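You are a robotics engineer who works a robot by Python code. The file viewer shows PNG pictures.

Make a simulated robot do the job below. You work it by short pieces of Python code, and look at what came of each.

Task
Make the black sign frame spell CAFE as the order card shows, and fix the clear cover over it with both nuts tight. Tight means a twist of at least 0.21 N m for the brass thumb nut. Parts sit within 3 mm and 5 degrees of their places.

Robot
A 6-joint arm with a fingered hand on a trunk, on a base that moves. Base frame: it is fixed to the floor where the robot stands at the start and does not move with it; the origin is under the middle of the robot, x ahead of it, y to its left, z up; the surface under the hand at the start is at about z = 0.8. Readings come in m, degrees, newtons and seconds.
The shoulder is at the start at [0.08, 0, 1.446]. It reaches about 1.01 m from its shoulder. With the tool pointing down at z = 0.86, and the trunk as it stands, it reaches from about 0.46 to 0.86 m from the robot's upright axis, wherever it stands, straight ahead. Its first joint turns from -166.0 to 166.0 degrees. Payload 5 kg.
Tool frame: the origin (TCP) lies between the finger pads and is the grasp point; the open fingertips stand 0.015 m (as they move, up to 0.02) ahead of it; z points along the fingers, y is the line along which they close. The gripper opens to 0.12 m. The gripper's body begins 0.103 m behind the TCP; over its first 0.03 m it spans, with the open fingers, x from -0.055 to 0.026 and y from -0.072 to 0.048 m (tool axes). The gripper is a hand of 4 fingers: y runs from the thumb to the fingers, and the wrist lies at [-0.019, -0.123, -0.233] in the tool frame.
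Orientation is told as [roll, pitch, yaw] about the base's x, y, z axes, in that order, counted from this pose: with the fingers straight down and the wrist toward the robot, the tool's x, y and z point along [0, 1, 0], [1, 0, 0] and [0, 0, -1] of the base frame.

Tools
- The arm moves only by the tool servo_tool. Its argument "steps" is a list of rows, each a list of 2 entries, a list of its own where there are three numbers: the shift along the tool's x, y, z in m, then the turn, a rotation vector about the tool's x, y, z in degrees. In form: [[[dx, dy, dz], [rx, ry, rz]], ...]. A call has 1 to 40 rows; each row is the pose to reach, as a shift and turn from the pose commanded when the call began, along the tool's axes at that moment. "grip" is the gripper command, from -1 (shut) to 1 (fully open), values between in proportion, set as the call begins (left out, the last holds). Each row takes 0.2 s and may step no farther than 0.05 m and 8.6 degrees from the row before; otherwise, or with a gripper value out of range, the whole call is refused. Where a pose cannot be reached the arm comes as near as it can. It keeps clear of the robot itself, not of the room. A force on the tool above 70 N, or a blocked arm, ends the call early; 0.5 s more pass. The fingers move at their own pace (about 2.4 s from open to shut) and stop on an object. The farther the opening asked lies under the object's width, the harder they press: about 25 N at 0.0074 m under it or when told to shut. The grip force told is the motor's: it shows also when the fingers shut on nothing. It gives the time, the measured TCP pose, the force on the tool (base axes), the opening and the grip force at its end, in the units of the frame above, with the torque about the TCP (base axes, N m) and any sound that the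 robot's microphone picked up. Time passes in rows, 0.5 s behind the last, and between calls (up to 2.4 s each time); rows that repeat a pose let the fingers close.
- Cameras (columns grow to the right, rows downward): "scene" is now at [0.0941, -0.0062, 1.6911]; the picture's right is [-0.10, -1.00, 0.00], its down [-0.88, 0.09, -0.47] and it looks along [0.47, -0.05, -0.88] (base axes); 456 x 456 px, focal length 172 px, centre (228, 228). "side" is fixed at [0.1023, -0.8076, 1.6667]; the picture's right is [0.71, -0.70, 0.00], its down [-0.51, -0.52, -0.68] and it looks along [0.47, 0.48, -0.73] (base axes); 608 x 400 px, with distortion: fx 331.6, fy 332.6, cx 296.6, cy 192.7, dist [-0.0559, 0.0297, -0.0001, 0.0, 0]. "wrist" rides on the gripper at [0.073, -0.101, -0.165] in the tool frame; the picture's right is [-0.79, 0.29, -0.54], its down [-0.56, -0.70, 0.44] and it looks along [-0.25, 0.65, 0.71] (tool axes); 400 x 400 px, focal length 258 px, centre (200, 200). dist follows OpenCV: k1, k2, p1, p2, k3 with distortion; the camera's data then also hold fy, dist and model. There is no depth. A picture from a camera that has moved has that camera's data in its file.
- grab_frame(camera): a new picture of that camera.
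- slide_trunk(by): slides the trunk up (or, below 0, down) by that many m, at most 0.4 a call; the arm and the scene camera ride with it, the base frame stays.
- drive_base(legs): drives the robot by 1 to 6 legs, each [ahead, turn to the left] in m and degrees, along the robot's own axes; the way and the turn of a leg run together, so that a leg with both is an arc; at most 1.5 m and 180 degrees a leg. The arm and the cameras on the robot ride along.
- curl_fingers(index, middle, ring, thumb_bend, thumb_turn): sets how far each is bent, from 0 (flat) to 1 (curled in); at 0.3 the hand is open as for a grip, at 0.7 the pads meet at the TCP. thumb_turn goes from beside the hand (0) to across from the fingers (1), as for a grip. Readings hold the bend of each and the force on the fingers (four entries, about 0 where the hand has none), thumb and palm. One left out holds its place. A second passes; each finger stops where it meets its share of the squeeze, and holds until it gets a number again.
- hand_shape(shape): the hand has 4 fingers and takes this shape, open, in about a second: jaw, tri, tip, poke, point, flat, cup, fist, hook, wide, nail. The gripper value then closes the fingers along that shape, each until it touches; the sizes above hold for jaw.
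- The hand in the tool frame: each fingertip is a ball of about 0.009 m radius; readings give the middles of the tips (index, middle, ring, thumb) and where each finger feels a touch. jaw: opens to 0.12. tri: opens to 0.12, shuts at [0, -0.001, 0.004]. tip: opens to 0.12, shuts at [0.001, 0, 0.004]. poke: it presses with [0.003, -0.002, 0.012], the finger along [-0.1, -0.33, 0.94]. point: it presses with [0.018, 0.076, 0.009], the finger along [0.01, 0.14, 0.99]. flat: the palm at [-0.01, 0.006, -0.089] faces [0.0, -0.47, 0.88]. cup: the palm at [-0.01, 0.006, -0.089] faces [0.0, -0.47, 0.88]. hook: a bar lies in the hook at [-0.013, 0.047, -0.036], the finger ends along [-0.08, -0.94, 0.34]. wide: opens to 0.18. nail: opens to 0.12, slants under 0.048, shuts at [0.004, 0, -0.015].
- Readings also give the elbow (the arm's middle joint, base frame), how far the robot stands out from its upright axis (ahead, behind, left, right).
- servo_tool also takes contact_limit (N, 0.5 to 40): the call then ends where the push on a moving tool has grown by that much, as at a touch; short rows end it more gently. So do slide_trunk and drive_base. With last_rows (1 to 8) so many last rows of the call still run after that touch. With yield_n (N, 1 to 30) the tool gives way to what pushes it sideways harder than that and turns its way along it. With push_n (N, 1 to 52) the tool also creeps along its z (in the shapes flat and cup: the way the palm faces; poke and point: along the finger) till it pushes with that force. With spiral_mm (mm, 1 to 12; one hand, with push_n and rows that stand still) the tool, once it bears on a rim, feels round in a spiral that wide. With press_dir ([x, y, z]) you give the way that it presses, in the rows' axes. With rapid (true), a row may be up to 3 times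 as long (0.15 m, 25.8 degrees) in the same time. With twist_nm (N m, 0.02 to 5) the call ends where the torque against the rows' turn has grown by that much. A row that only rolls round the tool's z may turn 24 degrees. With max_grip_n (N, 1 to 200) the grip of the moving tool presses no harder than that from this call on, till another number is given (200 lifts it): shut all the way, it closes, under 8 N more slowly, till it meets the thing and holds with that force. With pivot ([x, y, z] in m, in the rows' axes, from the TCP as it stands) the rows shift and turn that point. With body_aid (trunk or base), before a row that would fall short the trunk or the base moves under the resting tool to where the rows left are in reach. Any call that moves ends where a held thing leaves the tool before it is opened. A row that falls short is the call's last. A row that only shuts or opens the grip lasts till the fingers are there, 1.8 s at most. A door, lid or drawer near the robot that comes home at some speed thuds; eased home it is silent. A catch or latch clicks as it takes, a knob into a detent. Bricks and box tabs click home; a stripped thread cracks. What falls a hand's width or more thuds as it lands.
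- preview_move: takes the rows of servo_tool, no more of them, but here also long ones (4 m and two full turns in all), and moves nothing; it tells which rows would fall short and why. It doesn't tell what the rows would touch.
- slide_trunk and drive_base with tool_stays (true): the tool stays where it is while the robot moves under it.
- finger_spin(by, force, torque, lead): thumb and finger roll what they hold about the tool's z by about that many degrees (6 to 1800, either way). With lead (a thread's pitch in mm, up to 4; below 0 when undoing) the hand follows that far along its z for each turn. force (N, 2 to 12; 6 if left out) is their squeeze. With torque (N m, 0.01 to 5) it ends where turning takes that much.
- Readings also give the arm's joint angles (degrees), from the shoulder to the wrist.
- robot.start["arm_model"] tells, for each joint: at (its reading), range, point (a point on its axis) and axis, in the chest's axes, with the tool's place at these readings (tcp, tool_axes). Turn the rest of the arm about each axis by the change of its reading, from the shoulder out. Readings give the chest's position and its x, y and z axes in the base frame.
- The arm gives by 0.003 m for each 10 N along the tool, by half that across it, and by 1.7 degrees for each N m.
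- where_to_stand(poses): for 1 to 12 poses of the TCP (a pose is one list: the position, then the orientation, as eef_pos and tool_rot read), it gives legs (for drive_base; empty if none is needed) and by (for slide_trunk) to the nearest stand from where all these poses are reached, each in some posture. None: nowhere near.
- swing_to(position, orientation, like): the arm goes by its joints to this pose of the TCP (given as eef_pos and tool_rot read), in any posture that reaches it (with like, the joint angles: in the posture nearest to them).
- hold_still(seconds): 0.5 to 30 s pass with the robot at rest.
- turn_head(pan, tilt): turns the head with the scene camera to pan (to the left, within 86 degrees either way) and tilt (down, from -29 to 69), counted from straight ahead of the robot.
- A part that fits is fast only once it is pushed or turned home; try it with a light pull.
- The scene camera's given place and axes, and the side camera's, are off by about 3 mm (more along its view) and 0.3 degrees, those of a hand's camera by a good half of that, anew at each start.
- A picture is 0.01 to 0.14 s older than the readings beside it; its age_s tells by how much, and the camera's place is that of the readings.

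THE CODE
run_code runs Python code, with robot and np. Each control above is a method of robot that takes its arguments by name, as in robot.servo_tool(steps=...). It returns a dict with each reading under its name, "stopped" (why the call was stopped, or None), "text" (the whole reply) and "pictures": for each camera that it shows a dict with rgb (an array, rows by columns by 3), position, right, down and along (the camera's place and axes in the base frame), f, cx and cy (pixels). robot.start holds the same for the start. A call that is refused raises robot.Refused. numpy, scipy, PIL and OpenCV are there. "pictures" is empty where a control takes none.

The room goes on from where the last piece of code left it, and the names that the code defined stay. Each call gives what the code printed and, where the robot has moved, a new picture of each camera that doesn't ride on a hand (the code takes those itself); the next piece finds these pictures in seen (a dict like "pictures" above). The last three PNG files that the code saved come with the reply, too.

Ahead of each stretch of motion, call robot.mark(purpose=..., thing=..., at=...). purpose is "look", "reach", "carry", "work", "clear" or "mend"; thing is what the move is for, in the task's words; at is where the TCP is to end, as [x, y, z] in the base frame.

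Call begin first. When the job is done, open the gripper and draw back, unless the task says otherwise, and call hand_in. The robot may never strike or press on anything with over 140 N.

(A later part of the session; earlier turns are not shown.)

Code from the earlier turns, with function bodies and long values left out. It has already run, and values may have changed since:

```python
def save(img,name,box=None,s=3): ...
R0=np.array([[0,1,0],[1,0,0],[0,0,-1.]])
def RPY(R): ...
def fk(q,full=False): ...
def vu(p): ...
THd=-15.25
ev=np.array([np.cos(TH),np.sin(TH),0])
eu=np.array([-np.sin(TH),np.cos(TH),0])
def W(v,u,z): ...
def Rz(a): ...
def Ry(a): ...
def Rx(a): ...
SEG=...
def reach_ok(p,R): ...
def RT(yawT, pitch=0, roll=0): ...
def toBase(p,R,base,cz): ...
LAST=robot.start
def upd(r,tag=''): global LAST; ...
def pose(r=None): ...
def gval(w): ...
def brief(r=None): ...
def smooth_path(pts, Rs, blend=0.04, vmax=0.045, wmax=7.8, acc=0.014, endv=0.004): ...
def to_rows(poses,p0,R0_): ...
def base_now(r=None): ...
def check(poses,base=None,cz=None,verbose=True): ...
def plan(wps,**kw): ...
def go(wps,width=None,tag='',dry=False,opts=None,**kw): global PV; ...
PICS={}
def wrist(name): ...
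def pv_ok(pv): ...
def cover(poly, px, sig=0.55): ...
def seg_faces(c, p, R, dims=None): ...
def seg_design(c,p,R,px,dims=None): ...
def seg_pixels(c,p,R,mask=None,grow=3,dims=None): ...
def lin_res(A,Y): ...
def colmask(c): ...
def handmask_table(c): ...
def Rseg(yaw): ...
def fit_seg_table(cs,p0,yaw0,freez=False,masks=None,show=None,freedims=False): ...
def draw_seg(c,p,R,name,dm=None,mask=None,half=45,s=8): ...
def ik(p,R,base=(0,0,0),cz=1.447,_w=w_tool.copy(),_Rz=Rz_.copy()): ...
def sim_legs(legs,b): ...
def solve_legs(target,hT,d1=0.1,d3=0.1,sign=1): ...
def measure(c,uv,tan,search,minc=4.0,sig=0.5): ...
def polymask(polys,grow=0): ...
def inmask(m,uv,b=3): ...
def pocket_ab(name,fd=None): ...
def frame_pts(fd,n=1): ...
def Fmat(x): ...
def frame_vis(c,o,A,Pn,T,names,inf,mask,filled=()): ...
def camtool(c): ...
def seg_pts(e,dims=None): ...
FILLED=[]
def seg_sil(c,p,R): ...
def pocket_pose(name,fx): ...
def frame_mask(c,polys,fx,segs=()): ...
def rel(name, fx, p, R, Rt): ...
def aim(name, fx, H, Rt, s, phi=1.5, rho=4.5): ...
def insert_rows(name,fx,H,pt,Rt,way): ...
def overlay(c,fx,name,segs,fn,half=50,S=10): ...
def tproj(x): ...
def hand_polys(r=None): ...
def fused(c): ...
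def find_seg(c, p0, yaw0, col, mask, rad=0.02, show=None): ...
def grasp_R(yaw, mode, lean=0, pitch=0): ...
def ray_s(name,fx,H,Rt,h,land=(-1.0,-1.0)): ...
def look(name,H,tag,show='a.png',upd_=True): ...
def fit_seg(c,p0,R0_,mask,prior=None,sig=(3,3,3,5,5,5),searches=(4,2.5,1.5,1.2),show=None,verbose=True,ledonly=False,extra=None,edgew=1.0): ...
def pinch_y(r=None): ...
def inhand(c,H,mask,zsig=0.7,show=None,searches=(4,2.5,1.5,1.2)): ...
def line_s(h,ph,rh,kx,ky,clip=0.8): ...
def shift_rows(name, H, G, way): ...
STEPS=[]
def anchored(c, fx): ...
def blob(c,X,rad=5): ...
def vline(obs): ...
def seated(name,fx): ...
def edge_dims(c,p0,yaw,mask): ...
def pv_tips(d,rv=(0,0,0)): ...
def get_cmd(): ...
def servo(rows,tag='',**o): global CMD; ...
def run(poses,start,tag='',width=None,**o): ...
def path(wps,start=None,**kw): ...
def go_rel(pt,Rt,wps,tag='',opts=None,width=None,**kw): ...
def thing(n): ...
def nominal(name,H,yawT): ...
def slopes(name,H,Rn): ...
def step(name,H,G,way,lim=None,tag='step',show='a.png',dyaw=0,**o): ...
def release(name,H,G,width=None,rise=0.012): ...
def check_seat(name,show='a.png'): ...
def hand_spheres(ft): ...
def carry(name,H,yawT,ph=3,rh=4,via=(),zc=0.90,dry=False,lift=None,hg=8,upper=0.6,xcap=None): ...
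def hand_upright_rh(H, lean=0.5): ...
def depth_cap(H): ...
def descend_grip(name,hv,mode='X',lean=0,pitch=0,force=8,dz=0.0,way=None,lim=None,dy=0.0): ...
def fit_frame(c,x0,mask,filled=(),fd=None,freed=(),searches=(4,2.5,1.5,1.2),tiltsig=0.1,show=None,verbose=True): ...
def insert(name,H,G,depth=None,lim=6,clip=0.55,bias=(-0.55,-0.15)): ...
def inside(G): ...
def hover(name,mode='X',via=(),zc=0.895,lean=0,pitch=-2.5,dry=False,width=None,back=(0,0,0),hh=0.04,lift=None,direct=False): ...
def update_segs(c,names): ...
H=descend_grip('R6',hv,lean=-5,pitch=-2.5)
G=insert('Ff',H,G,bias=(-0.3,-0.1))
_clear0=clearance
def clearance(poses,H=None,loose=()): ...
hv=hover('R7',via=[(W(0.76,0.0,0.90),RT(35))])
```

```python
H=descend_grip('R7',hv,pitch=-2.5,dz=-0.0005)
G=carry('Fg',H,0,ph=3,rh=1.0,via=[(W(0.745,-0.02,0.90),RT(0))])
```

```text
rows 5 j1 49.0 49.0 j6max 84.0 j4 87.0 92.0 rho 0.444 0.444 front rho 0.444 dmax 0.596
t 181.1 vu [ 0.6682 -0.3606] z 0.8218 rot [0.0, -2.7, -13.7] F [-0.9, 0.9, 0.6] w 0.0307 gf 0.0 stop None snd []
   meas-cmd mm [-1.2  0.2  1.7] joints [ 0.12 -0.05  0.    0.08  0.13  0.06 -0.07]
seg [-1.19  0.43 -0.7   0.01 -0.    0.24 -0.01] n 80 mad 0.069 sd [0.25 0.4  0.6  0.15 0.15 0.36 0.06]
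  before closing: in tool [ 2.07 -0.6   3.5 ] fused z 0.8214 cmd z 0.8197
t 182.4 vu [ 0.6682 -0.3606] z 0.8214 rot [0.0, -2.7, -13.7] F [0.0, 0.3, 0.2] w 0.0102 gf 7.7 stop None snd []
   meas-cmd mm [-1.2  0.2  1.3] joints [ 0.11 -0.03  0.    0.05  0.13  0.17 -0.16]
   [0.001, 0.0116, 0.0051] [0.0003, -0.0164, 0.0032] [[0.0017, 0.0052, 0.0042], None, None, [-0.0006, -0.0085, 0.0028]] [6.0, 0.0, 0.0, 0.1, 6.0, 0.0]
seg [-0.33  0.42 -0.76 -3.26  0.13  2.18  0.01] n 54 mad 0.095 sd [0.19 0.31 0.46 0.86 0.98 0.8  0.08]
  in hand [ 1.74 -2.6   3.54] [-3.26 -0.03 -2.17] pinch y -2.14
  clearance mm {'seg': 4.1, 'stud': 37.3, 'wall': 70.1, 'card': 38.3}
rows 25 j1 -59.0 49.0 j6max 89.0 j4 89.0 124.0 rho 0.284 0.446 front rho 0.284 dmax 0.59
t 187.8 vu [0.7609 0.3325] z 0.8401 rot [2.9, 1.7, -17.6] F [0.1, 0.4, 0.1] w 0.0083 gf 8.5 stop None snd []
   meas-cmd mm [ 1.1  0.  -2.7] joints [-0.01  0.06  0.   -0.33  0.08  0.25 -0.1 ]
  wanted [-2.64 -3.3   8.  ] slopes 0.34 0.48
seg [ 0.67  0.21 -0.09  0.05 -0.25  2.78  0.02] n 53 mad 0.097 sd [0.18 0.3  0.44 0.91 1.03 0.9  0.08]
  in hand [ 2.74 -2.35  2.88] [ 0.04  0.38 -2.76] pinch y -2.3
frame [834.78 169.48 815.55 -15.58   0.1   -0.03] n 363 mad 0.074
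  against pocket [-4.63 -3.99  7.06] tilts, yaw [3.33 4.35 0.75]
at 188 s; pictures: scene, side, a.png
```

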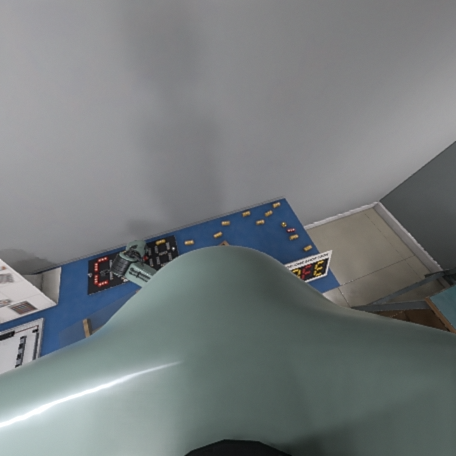

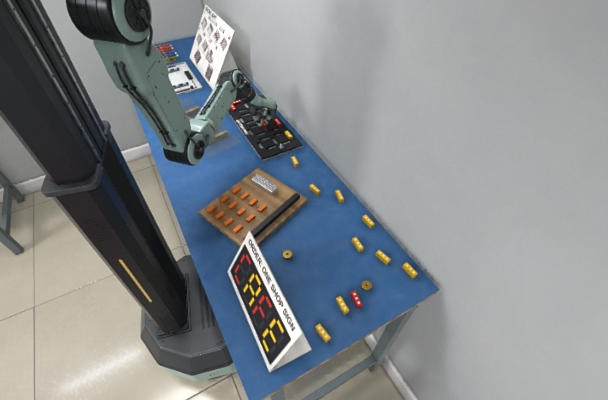

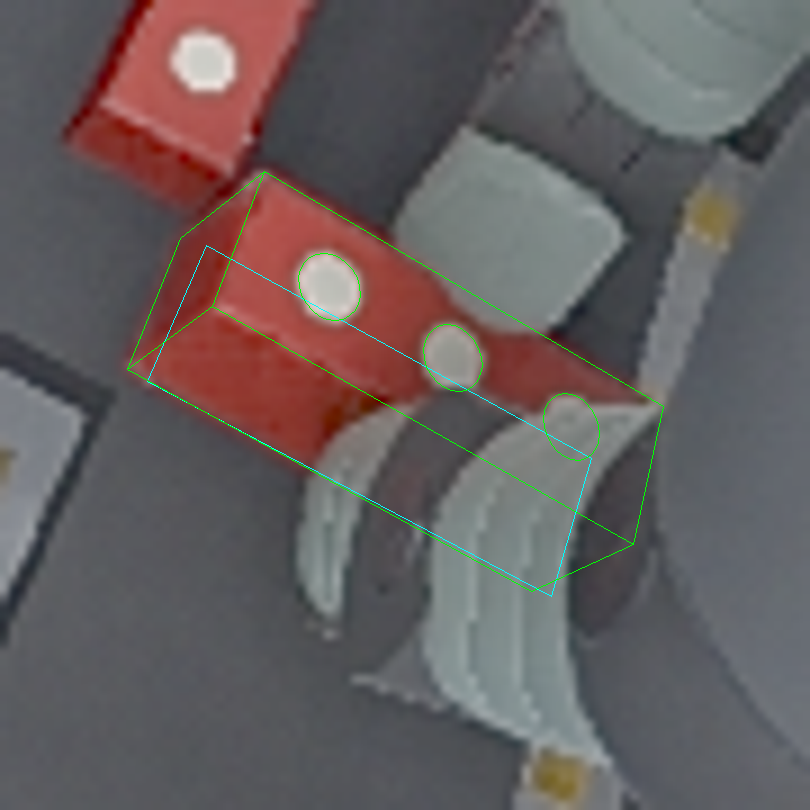

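```python
G=insert('Fg',H,G,bias=(-0.5,-0.2))
if inside(G): ok=release('Fg',H,G)
```

```text
fingertips would touch at -1.7 going to -2.2
t 189.3 vu [0.7629 0.3279] z 0.8329 rot [2.9, 1.7, -17.6] F [0.0, -0.8, 0.4] w 0.0083 gf 7.4 stop None snd []
   meas-cmd mm [-1.1  0.8 -0.7] joints [-0.07 -0.02  0.   -0.02  0.07  0.11 -0.12]
   [[0.0029, 0.0049, 0.0047], None, None, [0.0016, -0.009, 0.0042]] [6.8, 0.0, 0.1, 0.0, 7.1, 0.0]
seg [ 0.66  0.17 -0.04 -1.31 -1.3   2.36 -0.02] n 52 mad 0.098 sd [0.19 0.3  0.45 0.9  1.09 0.9  0.08]
  in hand [ 2.73 -2.31  2.84] [-1.32  1.41 -2.29] pinch y -2.3
frame [833.48 168.12 815.8  -15.6    0.04  -0.08] n 345 mad 0.072
  against pocket [-0.32  0.25 -0.79] tilts, yaw [4.33 2.94 0.28]
   error [-0.37 -0.1   1.41]
t 191.4 vu [0.7643 0.3281] z 0.8443 rot [2.9, 1.7, -17.6] F [0.3, -1.6, -0.2] w 0.0206 gf 0.1 stop None snd []
   meas-cmd mm [ 0.3  0.6 -1.3] joints [ 0.02  0.03  0.   -0.16  0.05  0.22 -0.1 ]
   [0.0017, 0.0204, 0.0044] [0.0002, -0.0204, 0.0041]
frame [833.92 169.58 816.47 -15.64   0.24  -0.04] n 329 mad 0.077
seg [-0.07  0.02 -0.24 -0.07  0.95  0.14  0.  ] n 19 mad 0.081 sd [0.18 0.26 0.56 2.76 1.55 0.47 0.08]
  seated? True offset [-0.07  0.02 -0.24] [-0.1  0.9  0.1]
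at 191 s; pictures: scene, side, a.png
```

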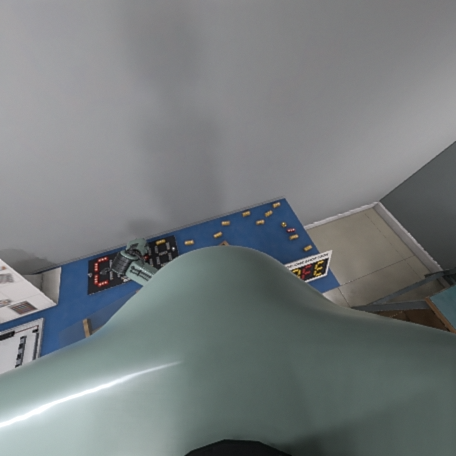

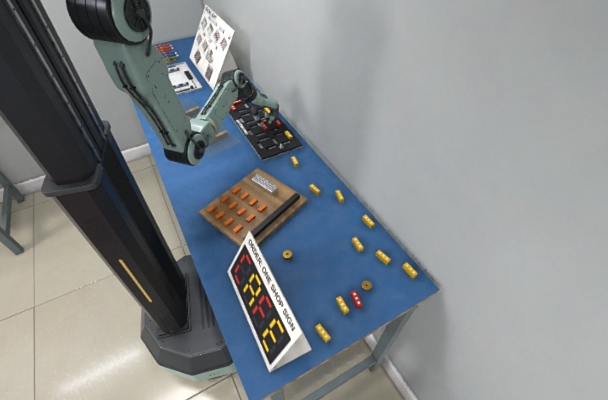

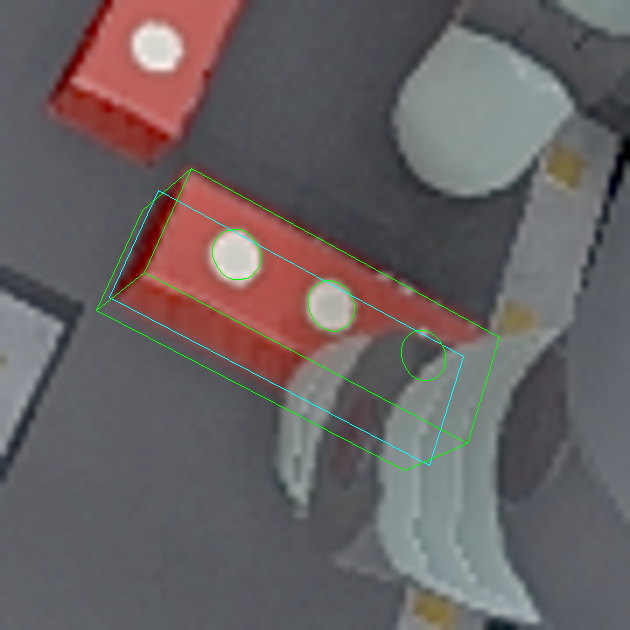

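```python
import inspect
poses=hover('Y4',mode='L',via=[(W(0.765,0.0,0.90),RT(-30))],lean=19,pitch=-2.5,dry=True)
print(len(poses))
print(grasp_R(SEG['Y4'][2],'L',19,-2.5).round(3))
```

```text
clearance mm {'seg': 62.9, 'stud': 43.7, 'wall': 12.1, 'card': 136.4}
rows 20 j1 -57.0 8.0 j6max 85.0 j4 92.0 119.0 rho 0.321 0.438 front rho 0.321 dmax 0.578
every row is in reach
fingertips at the last pose, as now bent (base frame): [[0.735, -0.512, 0.856], [0.71, -0.479, 0.908], [0.688, -0.47, 0.911], [0.743, -0.472, 0.855]]
20
[[ 0.926 -0.219  0.309]
 [-0.194 -0.975 -0.112]
 [ 0.325  0.044 -0.945]]
at 191 s; pictures: scene, side
```

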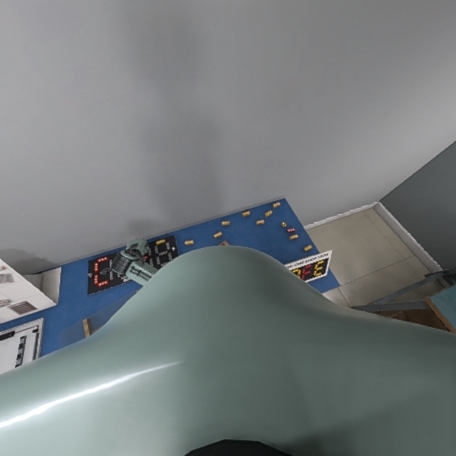

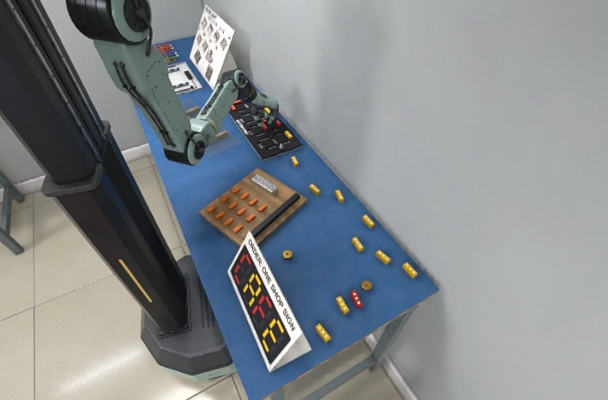

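```python
hv=hover('Y4',mode='L',via=[(W(0.765,0.0,0.90),RT(-30))],lean=19,pitch=-2.5)
```

```text
clearance mm {'seg': 62.9, 'stud': 43.7, 'wall': 12.1, 'card': 136.4}
rows 20 j1 -57.0 8.0 j6max 85.0 j4 92.0 119.0 rho 0.321 0.438 front rho 0.321 dmax 0.578
t 195.7 vu [ 0.8391 -0.2816] z 0.8601 rot [18.9, -2.1, -102.7] F [-0.5, 0.2, -0.3] w 0.0566 gf 0.1 stop None snd []
   meas-cmd mm [-1.7 -0.4  0.3] joints [ 0.15 -0.06  0.    0.19  0.27 -0.28 -0.22]
seg [-1.11 -0.25  0.   -0.    0.   -1.63 -0.1 ] n 46 mad 0.071 sd [0.22 0.08 0.38 0.1  0.1  0.39 0.07]
  found [ 0.7378 -0.4967  0.8182] -12.8 moved by [ 0.5 -4.6] -0.1
at 196 s; pictures: scene, side, b.png
```

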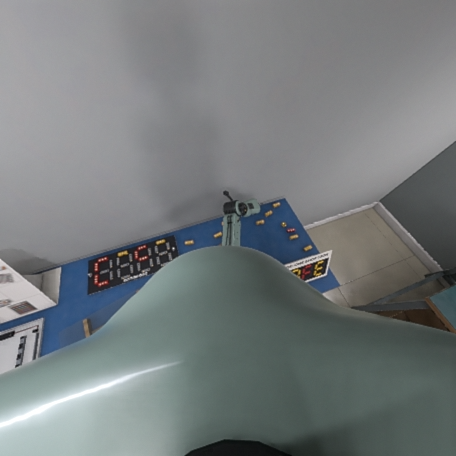

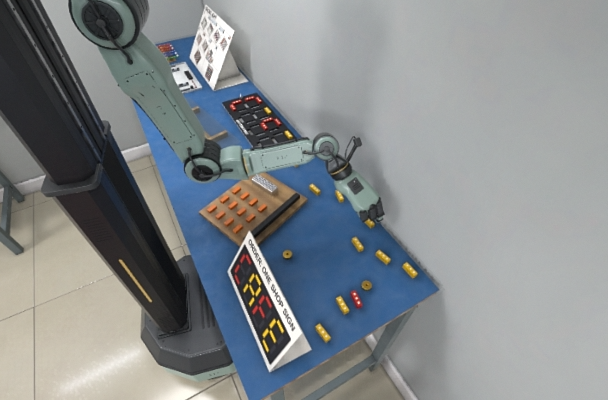

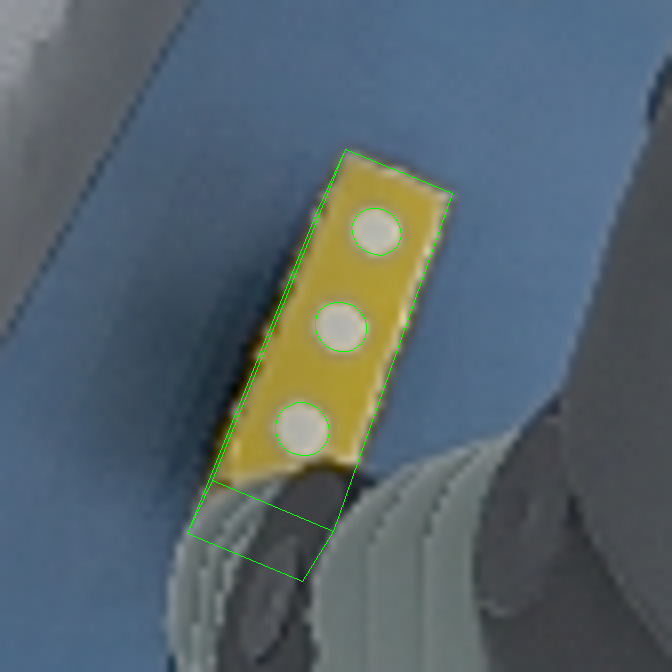

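```python
H=descend_grip('Y4',hv,'L',19,pitch=-2.5,dz=-0.0015)
```

```text
rows 5 j1 9.0 9.0 j6max 67.0 j4 84.0 90.0 rho 0.439 0.441 front rho 0.439 dmax 0.608
t 197.2 vu [ 0.8395 -0.2843] z 0.82 rot [18.9, -2.2, -102.7] F [0.1, -0.3, -0.8] w 0.0566 gf 0.0 stop None snd []
   meas-cmd mm [-1.5  1.5  1. ] joints [ 0.11 -0.02  0.    0.2   0.37 -0.21 -0.44]
seg [ 1.16  1.14 -0.18 -0.   -0.02 -0.   -0.14] n 59 mad 0.08 sd [0.43 0.09 0.7  0.15 0.15 0.32 0.06]
  before closing: in tool [-0.16 -1.36  1.33] fused z 0.8197 cmd z 0.8186
t 198.7 vu [ 0.8396 -0.2843] z 0.82 rot [18.9, -2.2, -102.7] F [-0.3, -0.2, 0.3] w 0.0355 gf 7.9 stop None snd []
   meas-cmd mm [-1.4  1.5  1. ] joints [ 0.11 -0.02  0.    0.2   0.37 -0.21 -0.44]
   [0.0005, 0.0275, 0.005] [-0.0003, -0.031, 0.0045] [[-0.0001, 0.0201, 0.0051], None, None, [0.0006, -0.0243, 0.0042]] [8.1, 0.0, 0.0, 0.0, 8.0, 0.0]
seg [-0.23 -0.15 -0.63 -0.36 -0.12 -0.04 -0.09] n 46 mad 0.095 sd [0.29 0.08 0.47 4.08 0.79 0.41 0.06]
  in hand [-0.42 -2.24  1.63] [-0.12 -0.36 -0.01] pinch y -1.98
at 199 s; pictures: scene, side, a.png
```

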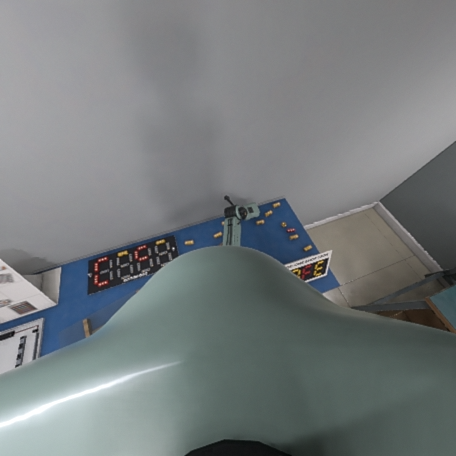

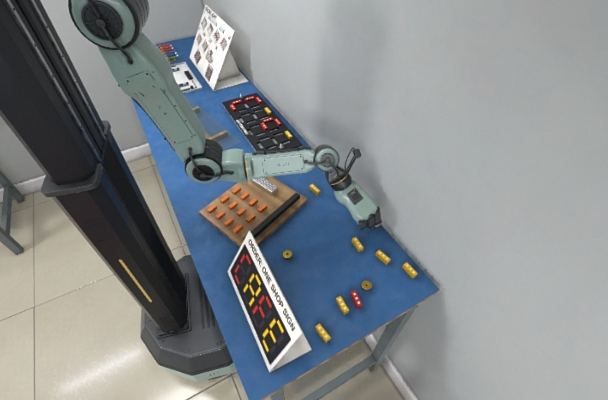

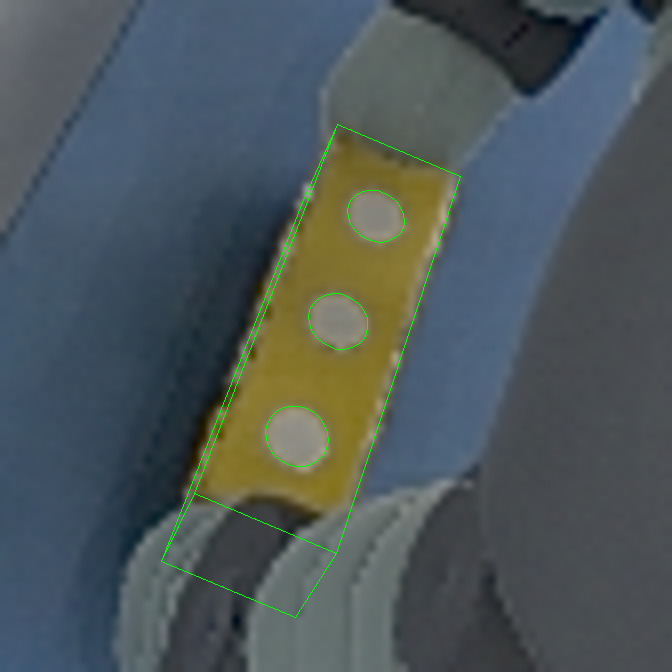

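```python
for s in STEPS: print(s[0],np.round(s[1],2),s[2],np.round(s[3],2),s[4],s[5])
poses=carry('Ef',H,0,ph=2,rh=1,via=[(W(0.765,-0.02,0.90),Rz(THd-50)@Rx(19)@R0)],dry=True,lift=np.array([*(-0.02*ev[:2]),0.08]))
print(H['k'],depth_cap(H))
```

```text
Cf [-2.59  0.09  2.8 ] [-1.2  0.1  0.6] [-2.61  0.04  1.62] None [0.5, 0.3, -0.4]
Cf [-2.61  0.04  1.62] [-0.2   0.05  0.3 ] [-0.18 -0.18  0.53] None [-0.9, -0.6, 2.2]
Cf [-0.18 -0.18  0.53] [ 0.4 -0.1  0.5] [ 0.31 -0.16  0.55] None [-2.7, 1.8, 1.6]
Ca [-3.95 -3.26  8.65] [ 0.55  0.55 -1.8 ] [ 0.82  0.25 -1.22] None [-0.9, 0.7, 0.4]
Ce [-4.55 -1.89  6.87] [ 0.55  0.55 -1.8 ] [ 0.49  0.32 -0.3 ] None [1.0, -0.9, 2.7]
Fa [-4.54 -3.06  7.58] [ 0.55  0.55 -1.  ] [1.03 0.24 1.  ] stopped in row 6: the force on the tool changed by as much as was asked; the commanded pose now lies on the row's line, as far along as the tool got [0.4, 2.6, 1.7]
Fa [1.03 0.24 1.  ] [-0.7  0.1 -1.6] [ 0.39  0.18 -0.48] None [-1.6, 2.7, 3.6]
  clearance mm {'seg': 3.1, 'stud': 37.1, 'wall': 15.5, 'card': 135.9}
rows 22 j1 -39.0 9.0 j6max 74.0 j4 87.0 122.0 rho 0.279 0.438 front rho 0.279 dmax 0.598
every row is in reach
fingertips at the last pose, as now bent (base frame): [[0.858, 0.042, 0.837], [0.818, 0.018, 0.896], [0.809, -0.004, 0.897], [0.803, 0.057, 0.837]]
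(np.float64(0.5065021540612528), np.float64(0.050537186677046465)) -0.07518247214047258
at 199 s; pictures: scene, side
```

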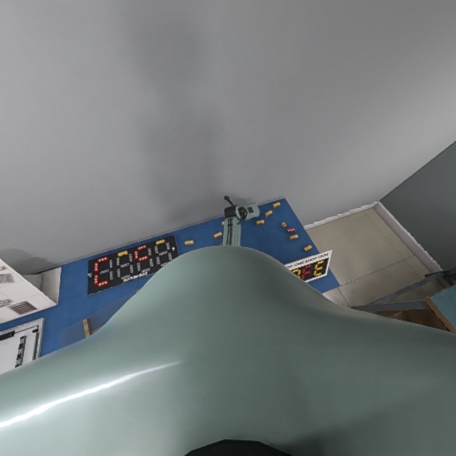

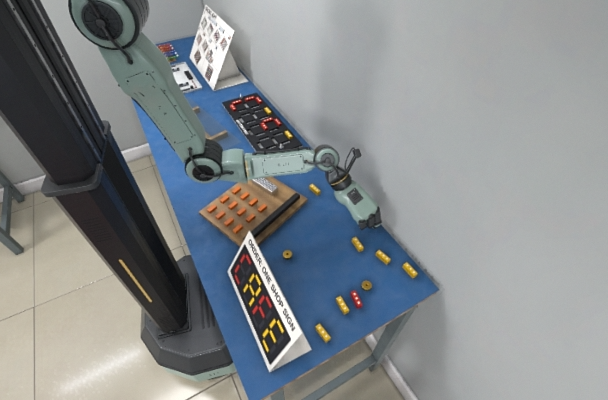

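```python
G=carry('Ef',H,0,ph=2,rh=0,via=[(W(0.765,-0.02,0.90),Rz(THd-50)@Rx(19)@R0)],lift=np.array([*(-0.02*ev[:2]),0.08]))
```

```text
clearance mm {'seg': 3.3, 'stud': 37.2, 'wall': 15.5, 'card': 135.9}
rows 22 j1 -40.0 9.0 j6max 74.0 j4 87.0 122.0 rho 0.28 0.438 front rho 0.28 dmax 0.598
t 203.4 vu [0.7893 0.2642] z 0.8399 rot [19.1, -0.1, -15.7] F [0.4, -0.3, -0.6] w 0.0356 gf 8.0 stop None snd []
   meas-cmd mm [-1.3  0.1 -1.3] joints [ 0.03 -0.06  0.   -0.04 -0.05 -0.06  0.12]
  wanted [-4.06 -0.49  8.  ] slopes 0.51 0.07
seg [-0.05  0.13 -0.8  -2.4  -0.25  0.23 -0.05] n 57 mad 0.08 sd [0.28 0.08 0.47 4.28 0.77 0.34 0.06]
  in hand [-0.21 -2.06  1.89] [-0.12 -2.39 -0.39] pinch y -1.64
frame [833.36 169.93 814.25 -15.62   0.13  -0.04] n 205 mad 0.055
  against pocket [-4.4  -0.52  7.18] tilts, yaw [ 2.11 -2.11 -0.18]
at 203 s; pictures: scene, side, a.png
```

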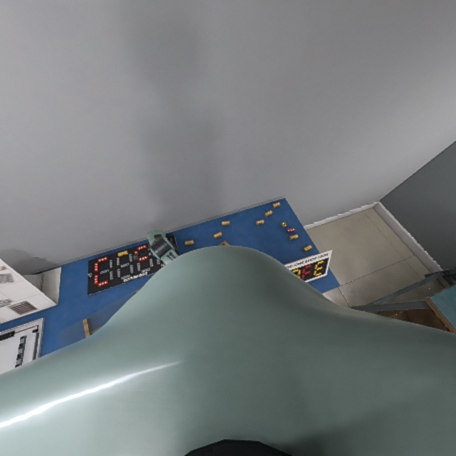

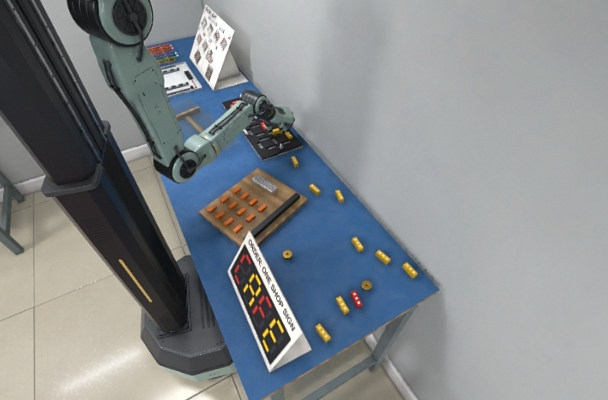

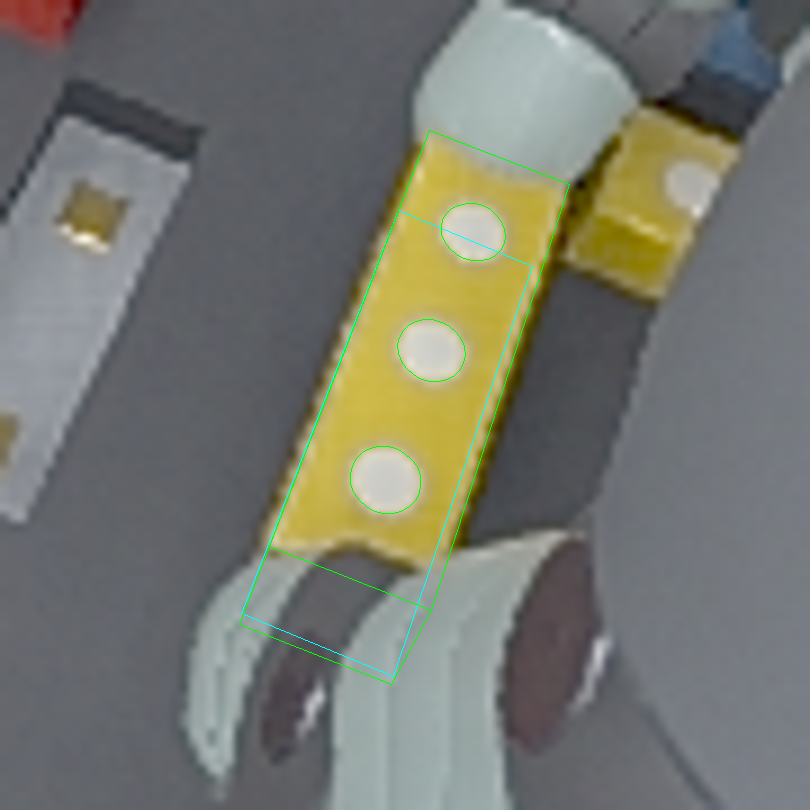

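```python
G=step('Ef',H,G,[(-1.1,-0.2,3.4,2),(-0.3,-0.1,1.7,1),(0.1,-0.1,-0.4,2)],lim=6)
print(inside(G),depth_cap(H))
```

```text
t 204.7 vu [0.7946 0.2635] z 0.8349 rot [19.1, -0.2, -15.8] F [-1.4, -0.3, 2.0] w 0.0356 gf 8.3 stop None snd []
   meas-cmd mm [-0.7 -0.4  1.3] joints [-0.01 -0.03  0.    0.14 -0.1  -0.08  0.18]
   [[0.0001, 0.02, 0.0054], None, None, [0.0009, -0.0236, 0.0045]] [8.0, 0.0, 0.0, 0.1, 9.0, 0.0]
seg [-0.12 -0.06 -0.65 -1.   -0.98 -0.2  -0.11] n 44 mad 0.079 sd [0.29 0.08 0.48 4.47 0.86 0.41 0.06]
  in hand [-0.34 -2.13  1.69] [-0.98 -1.01 -0.16] pinch y -1.85
frame [835.4  168.23 816.56 -15.72   0.14  -0.06] n 194 mad 0.074
  against pocket [ 0.46 -0.55  1.3 ] tilts, yaw [ 1.18 -0.73  0.28]
   error [ 0.36 -0.45  1.7 ]
False -1.2676817323190384
at 205 s; pictures: scene, side, a.png
```

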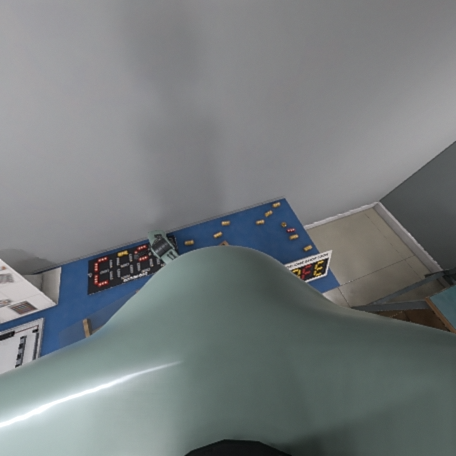

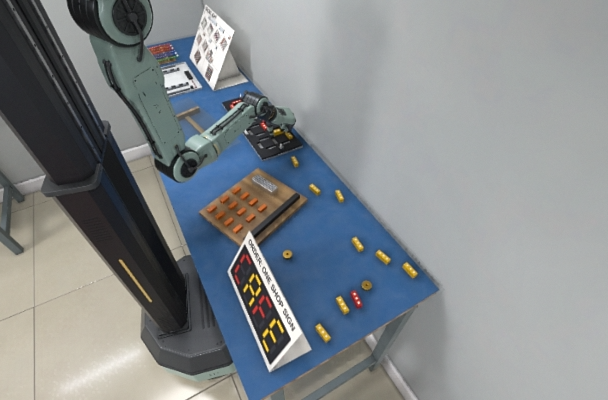

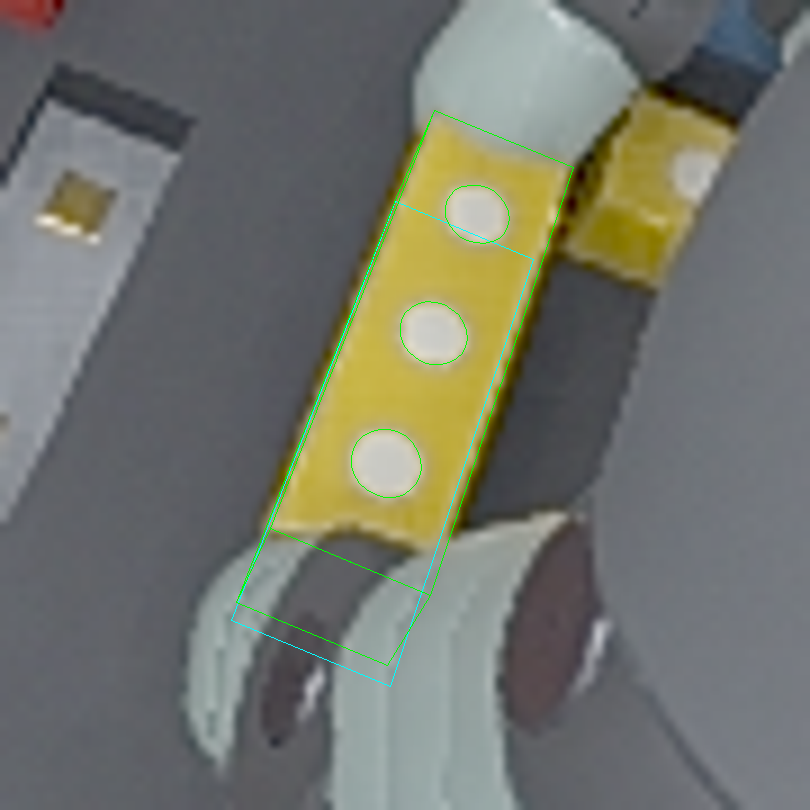

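```python
G=step('Ef',H,G,[(-0.4,-0.05,0.3,2)],lim=6)
print(inside(G),depth_cap(H))
```

```text
t 205.9 vu [0.7935 0.2626] z 0.8322 rot [19.1, -0.1, -15.7] F [0.7, -0.1, 1.7] w 0.0354 gf 8.7 stop stopped in row 2: the force on the tool changed by as much as was asked; the commanded pose now lies on the row's line, as far along as the tool got snd []
   meas-cmd mm [-0.5 -1.1 -0.7] joints [ 0.04  0.08  0.   -0.17 -0.05 -0.    0.11]
   [[0.0007, 0.0212, 0.0049], None, None, [-0.0021, -0.0267, 0.0056]] [8.7, 0.0, 0.0, 0.1, 10.5, 0.1]
seg [-0.4   0.2  -0.3  -2.98 -0.1   0.05 -0.07] n 58 mad 0.066 sd [0.28 0.07 0.47 4.37 0.75 0.32 0.06]
  in hand [ 0.03 -2.4   1.43] [-0.04 -2.98 -0.19] pinch y -2.28
frame [833.94 169.03 815.44 -15.59   0.14  -0.03] n 186 mad 0.069
  against pocket [-0.99  0.13 -0.69] tilts, yaw [ 2.21 -2.7   0.02]
   error [-0.59  0.18 -0.99]
True -0.8808528214475988
at 206 s; pictures: scene, side, a.png
```

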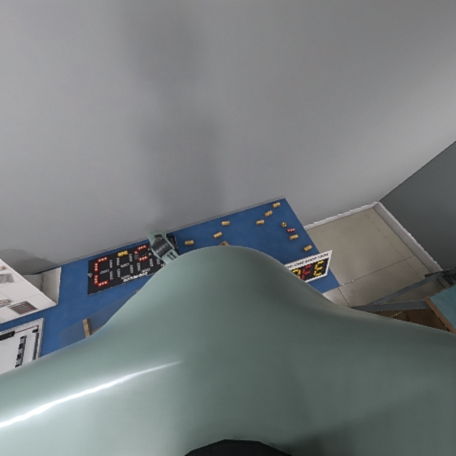

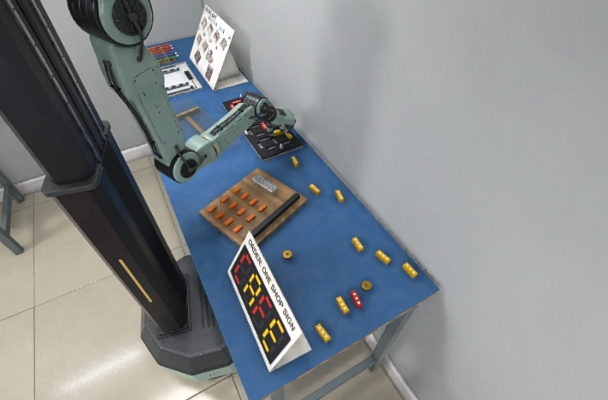

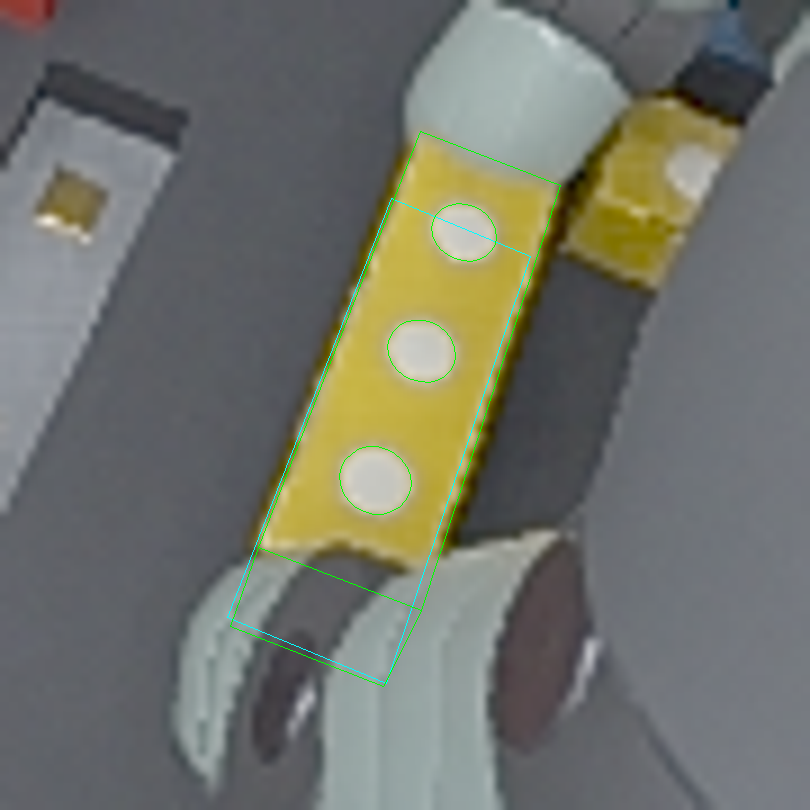

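```python
ok=release('Ef',H,G,width=0.050)
print(FILLED)
if ok: SEG.pop('Y4',None)
```

```text
t 207.9 vu [0.7938 0.2635] z 0.843 rot [19.1, -0.2, -15.8] F [0.0, 0.0, 0.6] w 0.052 gf 0.1 stop None snd []
   meas-cmd mm [-0.  -0.3 -1.9] joints [ 0.03  0.04  0.   -0.23 -0.09  0.11  0.17]
   [-0.0004, 0.0333, 0.0047] [0.0, -0.0361, 0.0039]
frame [833.96 169.32 815.91 -15.61   0.11  -0.01] n 191 mad 0.067
seg [ 0.03  0.21 -0.16 -0.2  -0.06 -0.04 -0.06] n 27 mad 0.039 sd [0.29 0.09 0.59 2.73 0.97 0.35 0.06]
  seated? True offset [ 0.03  0.21 -0.16] [-0.2 -0.1 -0. ]
['Cd', 'Cf', 'Ca', 'Ce', 'Fa', 'Aa', 'Ea', 'Ff', 'Fg', 'Ef']
at 208 s; pictures: scene, side, a.png
```

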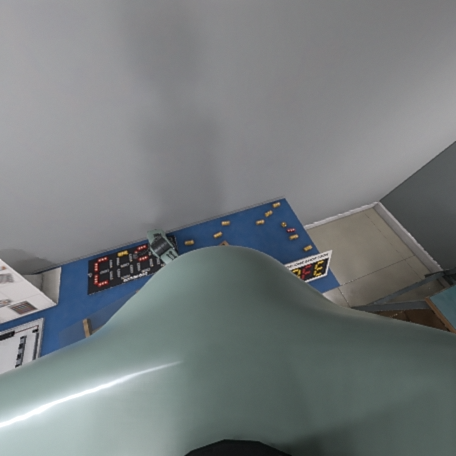

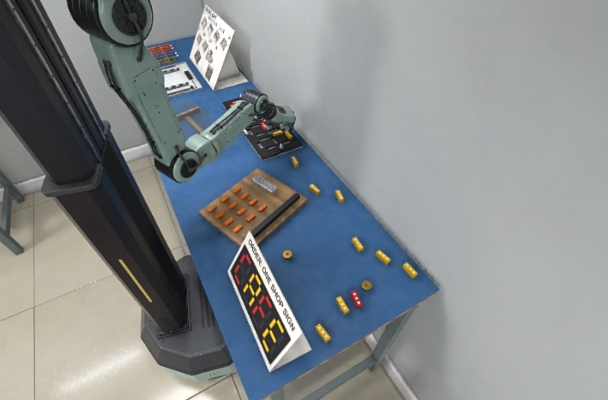

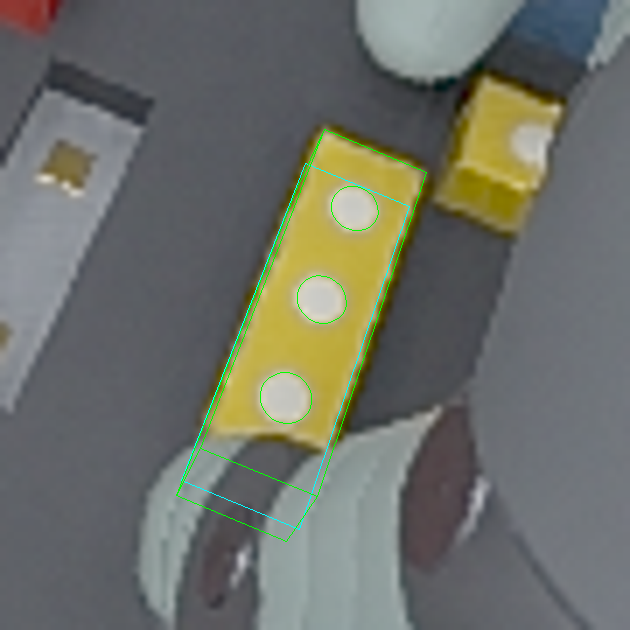

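```python
from PIL import Image
Image.fromarray(PICS['hoverY4']['rgb']).resize((800,800),Image.LANCZOS).save('w.png')
update_segs(PICS['hoverY4'],['Y5','Y6'])
poses=hover('Y6',mode='X',via=[(W(0.745,-0.02,0.90),RT(0))],dry=True)
```

```text
seg [-3.67 -1.21  0.04 -0.    0.01 -2.58 -0.23] n 48 mad 0.061 sd [0.6  0.15 0.39 0.1  0.1  0.65 0.12]
Y5 [ 0.681  -0.6918  0.8182] -13.1 shift [3.  1.2] frame ab [-870.1   84.2]
Y6 not in view
  clearance mm {'seg': 56.1, 'stud': 43.6, 'wall': 29.7, 'card': 82.0}
rows 20 j1 -39.0 41.0 j6max 84.0 j4 61.0 122.0 rho 0.299 0.584 front rho 0.299 dmax 0.685
every row is in reach
fingertips at the last pose, as now bent (base frame): [[0.693, -0.613, 0.856], [0.65, -0.622, 0.915], [0.645, -0.643, 0.924], [0.623, -0.609, 0.854]]
at 208 s; pictures: scene, side, w.png
```

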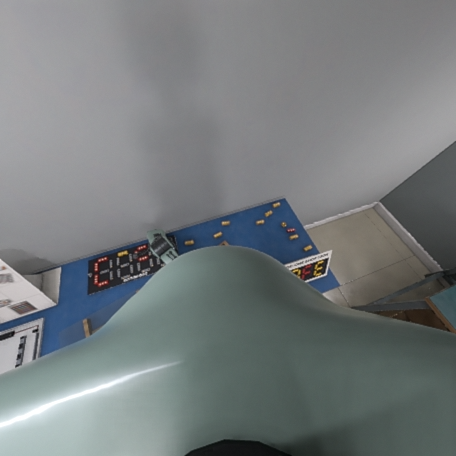

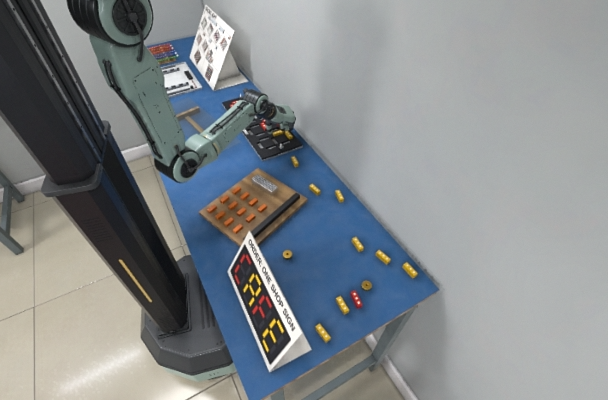

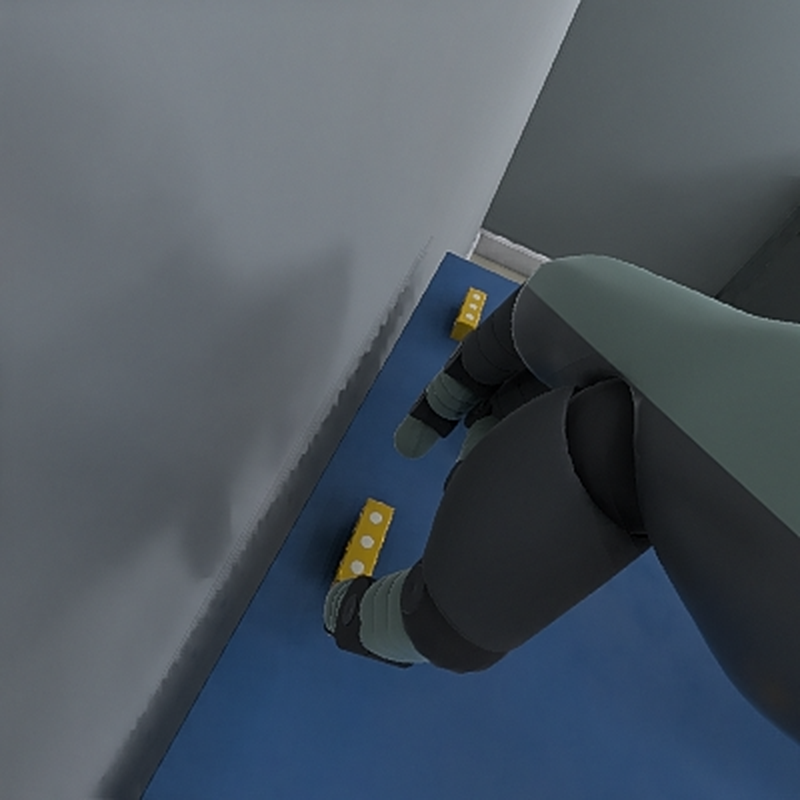

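```python
SEG['Y6']=(SEG['Y6'][0]+0.002,SEG['Y6'][1]+0.001,SEG['Y6'][2])
hv=hover('Y6',mode='X',via=[(W(0.745,-0.02,0.90),RT(0))])
```

```text
clearance mm {'seg': 56.1, 'stud': 43.5, 'wall': 28.0, 'card': 82.4}
rows 20 j1 -39.0 41.0 j6max 84.0 j4 61.0 122.0 rho 0.299 0.583 front rho 0.299 dmax 0.685
t 212.4 vu [ 0.7976 -0.4156] z 0.8586 rot [0.1, -2.5, -3.2] F [0.2, -1.0, -0.5] w 0.0344 gf 0.1 stop None snd []
   meas-cmd mm [-0.3 -0.8 -1.2] joints [-0.02  0.09  0.   -0.65  0.13  0.49  0.01]
seg [ 1.38  0.74  0.17  0.01 -0.02 -1.58 -0.07] n 66 mad 0.094 sd [0.14 0.2  0.37 0.1  0.1  0.37 0.08]
  found [ 0.6603 -0.6096  0.8184] -3.1 moved by [-0.2  0.4] -0.1
at 212 s; pictures: scene, side, b.png
```

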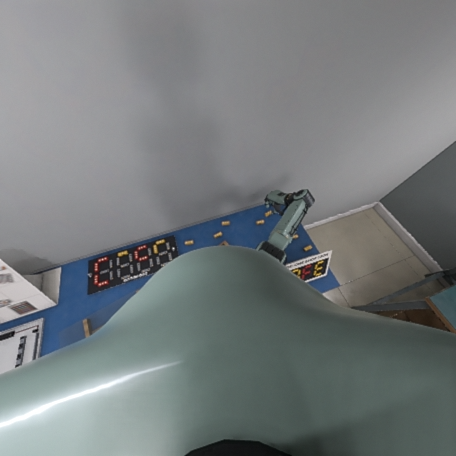

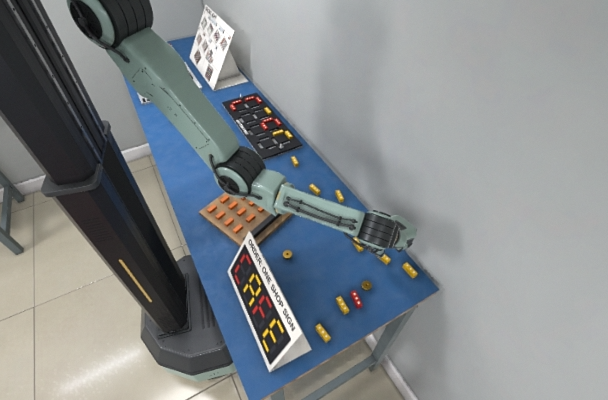

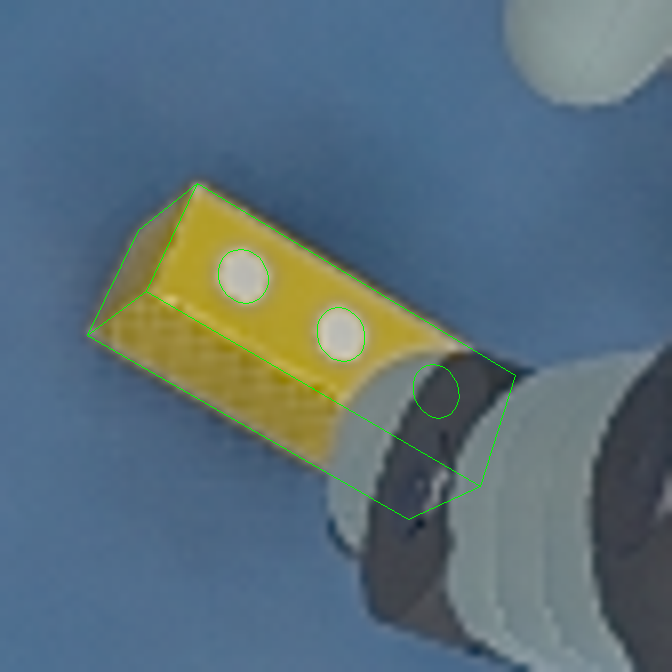

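```python
H=descend_grip('Y6',hv,'X',0,pitch=-2.5,dz=-0.0007)
print(depth_cap(H),hand_upright_rh(H))
```

```text
rows 5 j1 41.0 41.0 j6max 76.0 j4 52.0 59.0 rho 0.583 0.583 front rho 0.583 dmax 0.706
t 213.7 vu [ 0.7946 -0.4142] z 0.8187 rot [0.2, -2.5, -3.2] F [0.1, 0.3, -1.1] w 0.0344 gf 0.0 stop None snd []
   meas-cmd mm [-0.5  1.5 -1.2] joints [ 0.08  0.06  0.   -0.41  0.19  0.31 -0.02]
seg [ 0.74  0.18 -0.24  0.03 -0.02 -0.05 -0.06] n 73 mad 0.097 sd [0.25 0.42 0.61 0.15 0.15 0.39 0.07]
  before closing: in tool [-0.22  0.54  0.16] fused z 0.8185 cmd z 0.8195
t 215.4 vu [ 0.7946 -0.4141] z 0.8187 rot [0.1, -2.5, -3.2] F [-0.2, -1.0, -0.7] w 0.0132 gf 7.6 stop None snd []
   meas-cmd mm [-0.5  1.6 -1.2] joints [-0.03 -0.03  0.   -0.32  0.19  0.32 -0.01]
   [0.0018, 0.0148, 0.0052] [0.0001, -0.0137, 0.0031] [[0.0022, 0.0078, 0.0043], None, None, [-0.0001, -0.0055, 0.003]] [4.7, 0.1, 0.0, 0.0, 4.8, 0.1]
seg [-0.37  0.19 -0.45  0.28 -0.75  2.41 -0.05] n 53 mad 0.109 sd [0.18 0.31 0.43 0.92 0.82 0.77 0.09]
  in hand [-0.6   0.54  0.99] [ 0.29  0.85 -2.37] pinch y 0.74
-0.811248979667667 0.7925715701523712
at 215 s; pictures: scene, side, a.png
```

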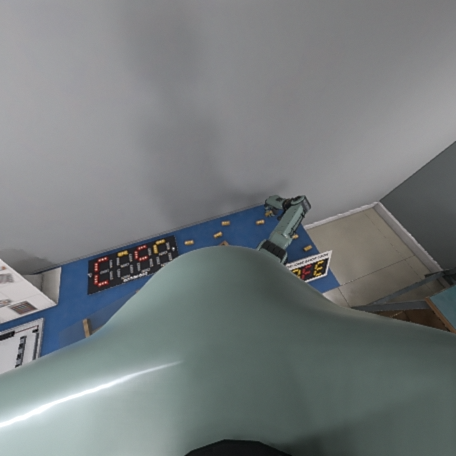

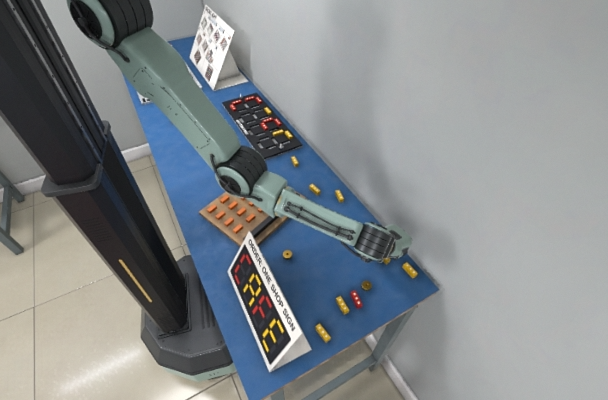

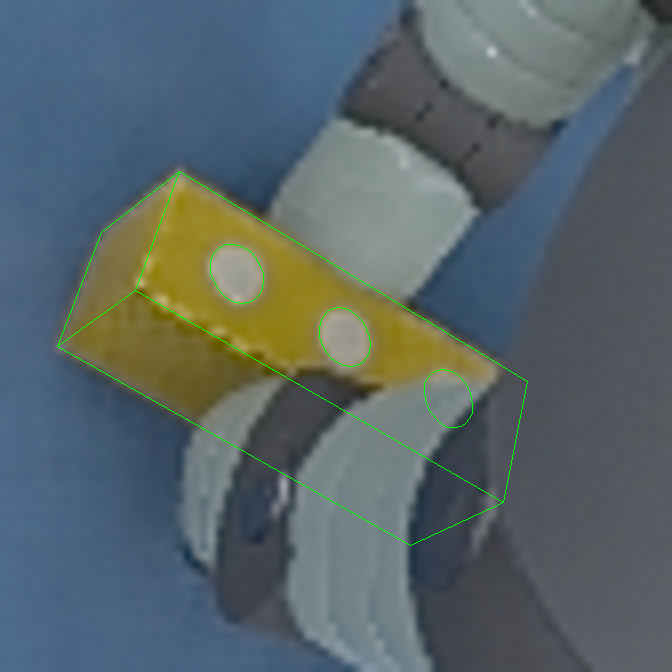

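```python
G=carry('Eg',H,0,ph=3,rh=1,via=[(W(0.745,-0.02,0.90),RT(0))],lift=np.array([*(-0.01*ev[:2]),0.08]))
```

```text
clearance mm {'seg': 4.1, 'stud': 11.5, 'wall': 32.5, 'card': 81.0}
rows 24 j1 -51.0 41.0 j6max 86.0 j4 55.0 124.0 rho 0.282 0.582 front rho 0.282 dmax 0.698
t 220.7 vu [0.7561 0.2344] z 0.8384 rot [2.5, -1.9, -18.2] F [1.3, 0.3, -0.2] w 0.0102 gf 8.6 stop None snd []
   meas-cmd mm [ 0.4 -0.8 -2.1] joints [ 0.05  0.14  0.   -0.38  0.09  0.36 -0.11]
  wanted [-3.01 -3.94  8.  ] slopes 0.38 0.58
seg [-0.04 -0.2  -0.3   1.39 -0.62  1.86 -0.04] n 53 mad 0.095 sd [0.17 0.3  0.43 0.9  0.79 0.81 0.08]
  in hand [-0.26  0.93  0.86] [ 1.4   0.7  -1.82] pinch y 0.92
frame [833.7  168.73 815.74 -15.6    0.12  -0.06] n 218 mad 0.061
  against pocket [-4.53 -2.63  7.08] tilts, yaw [ 2.84  2.12 -0.36]
at 221 s; pictures: scene, side, a.png
```

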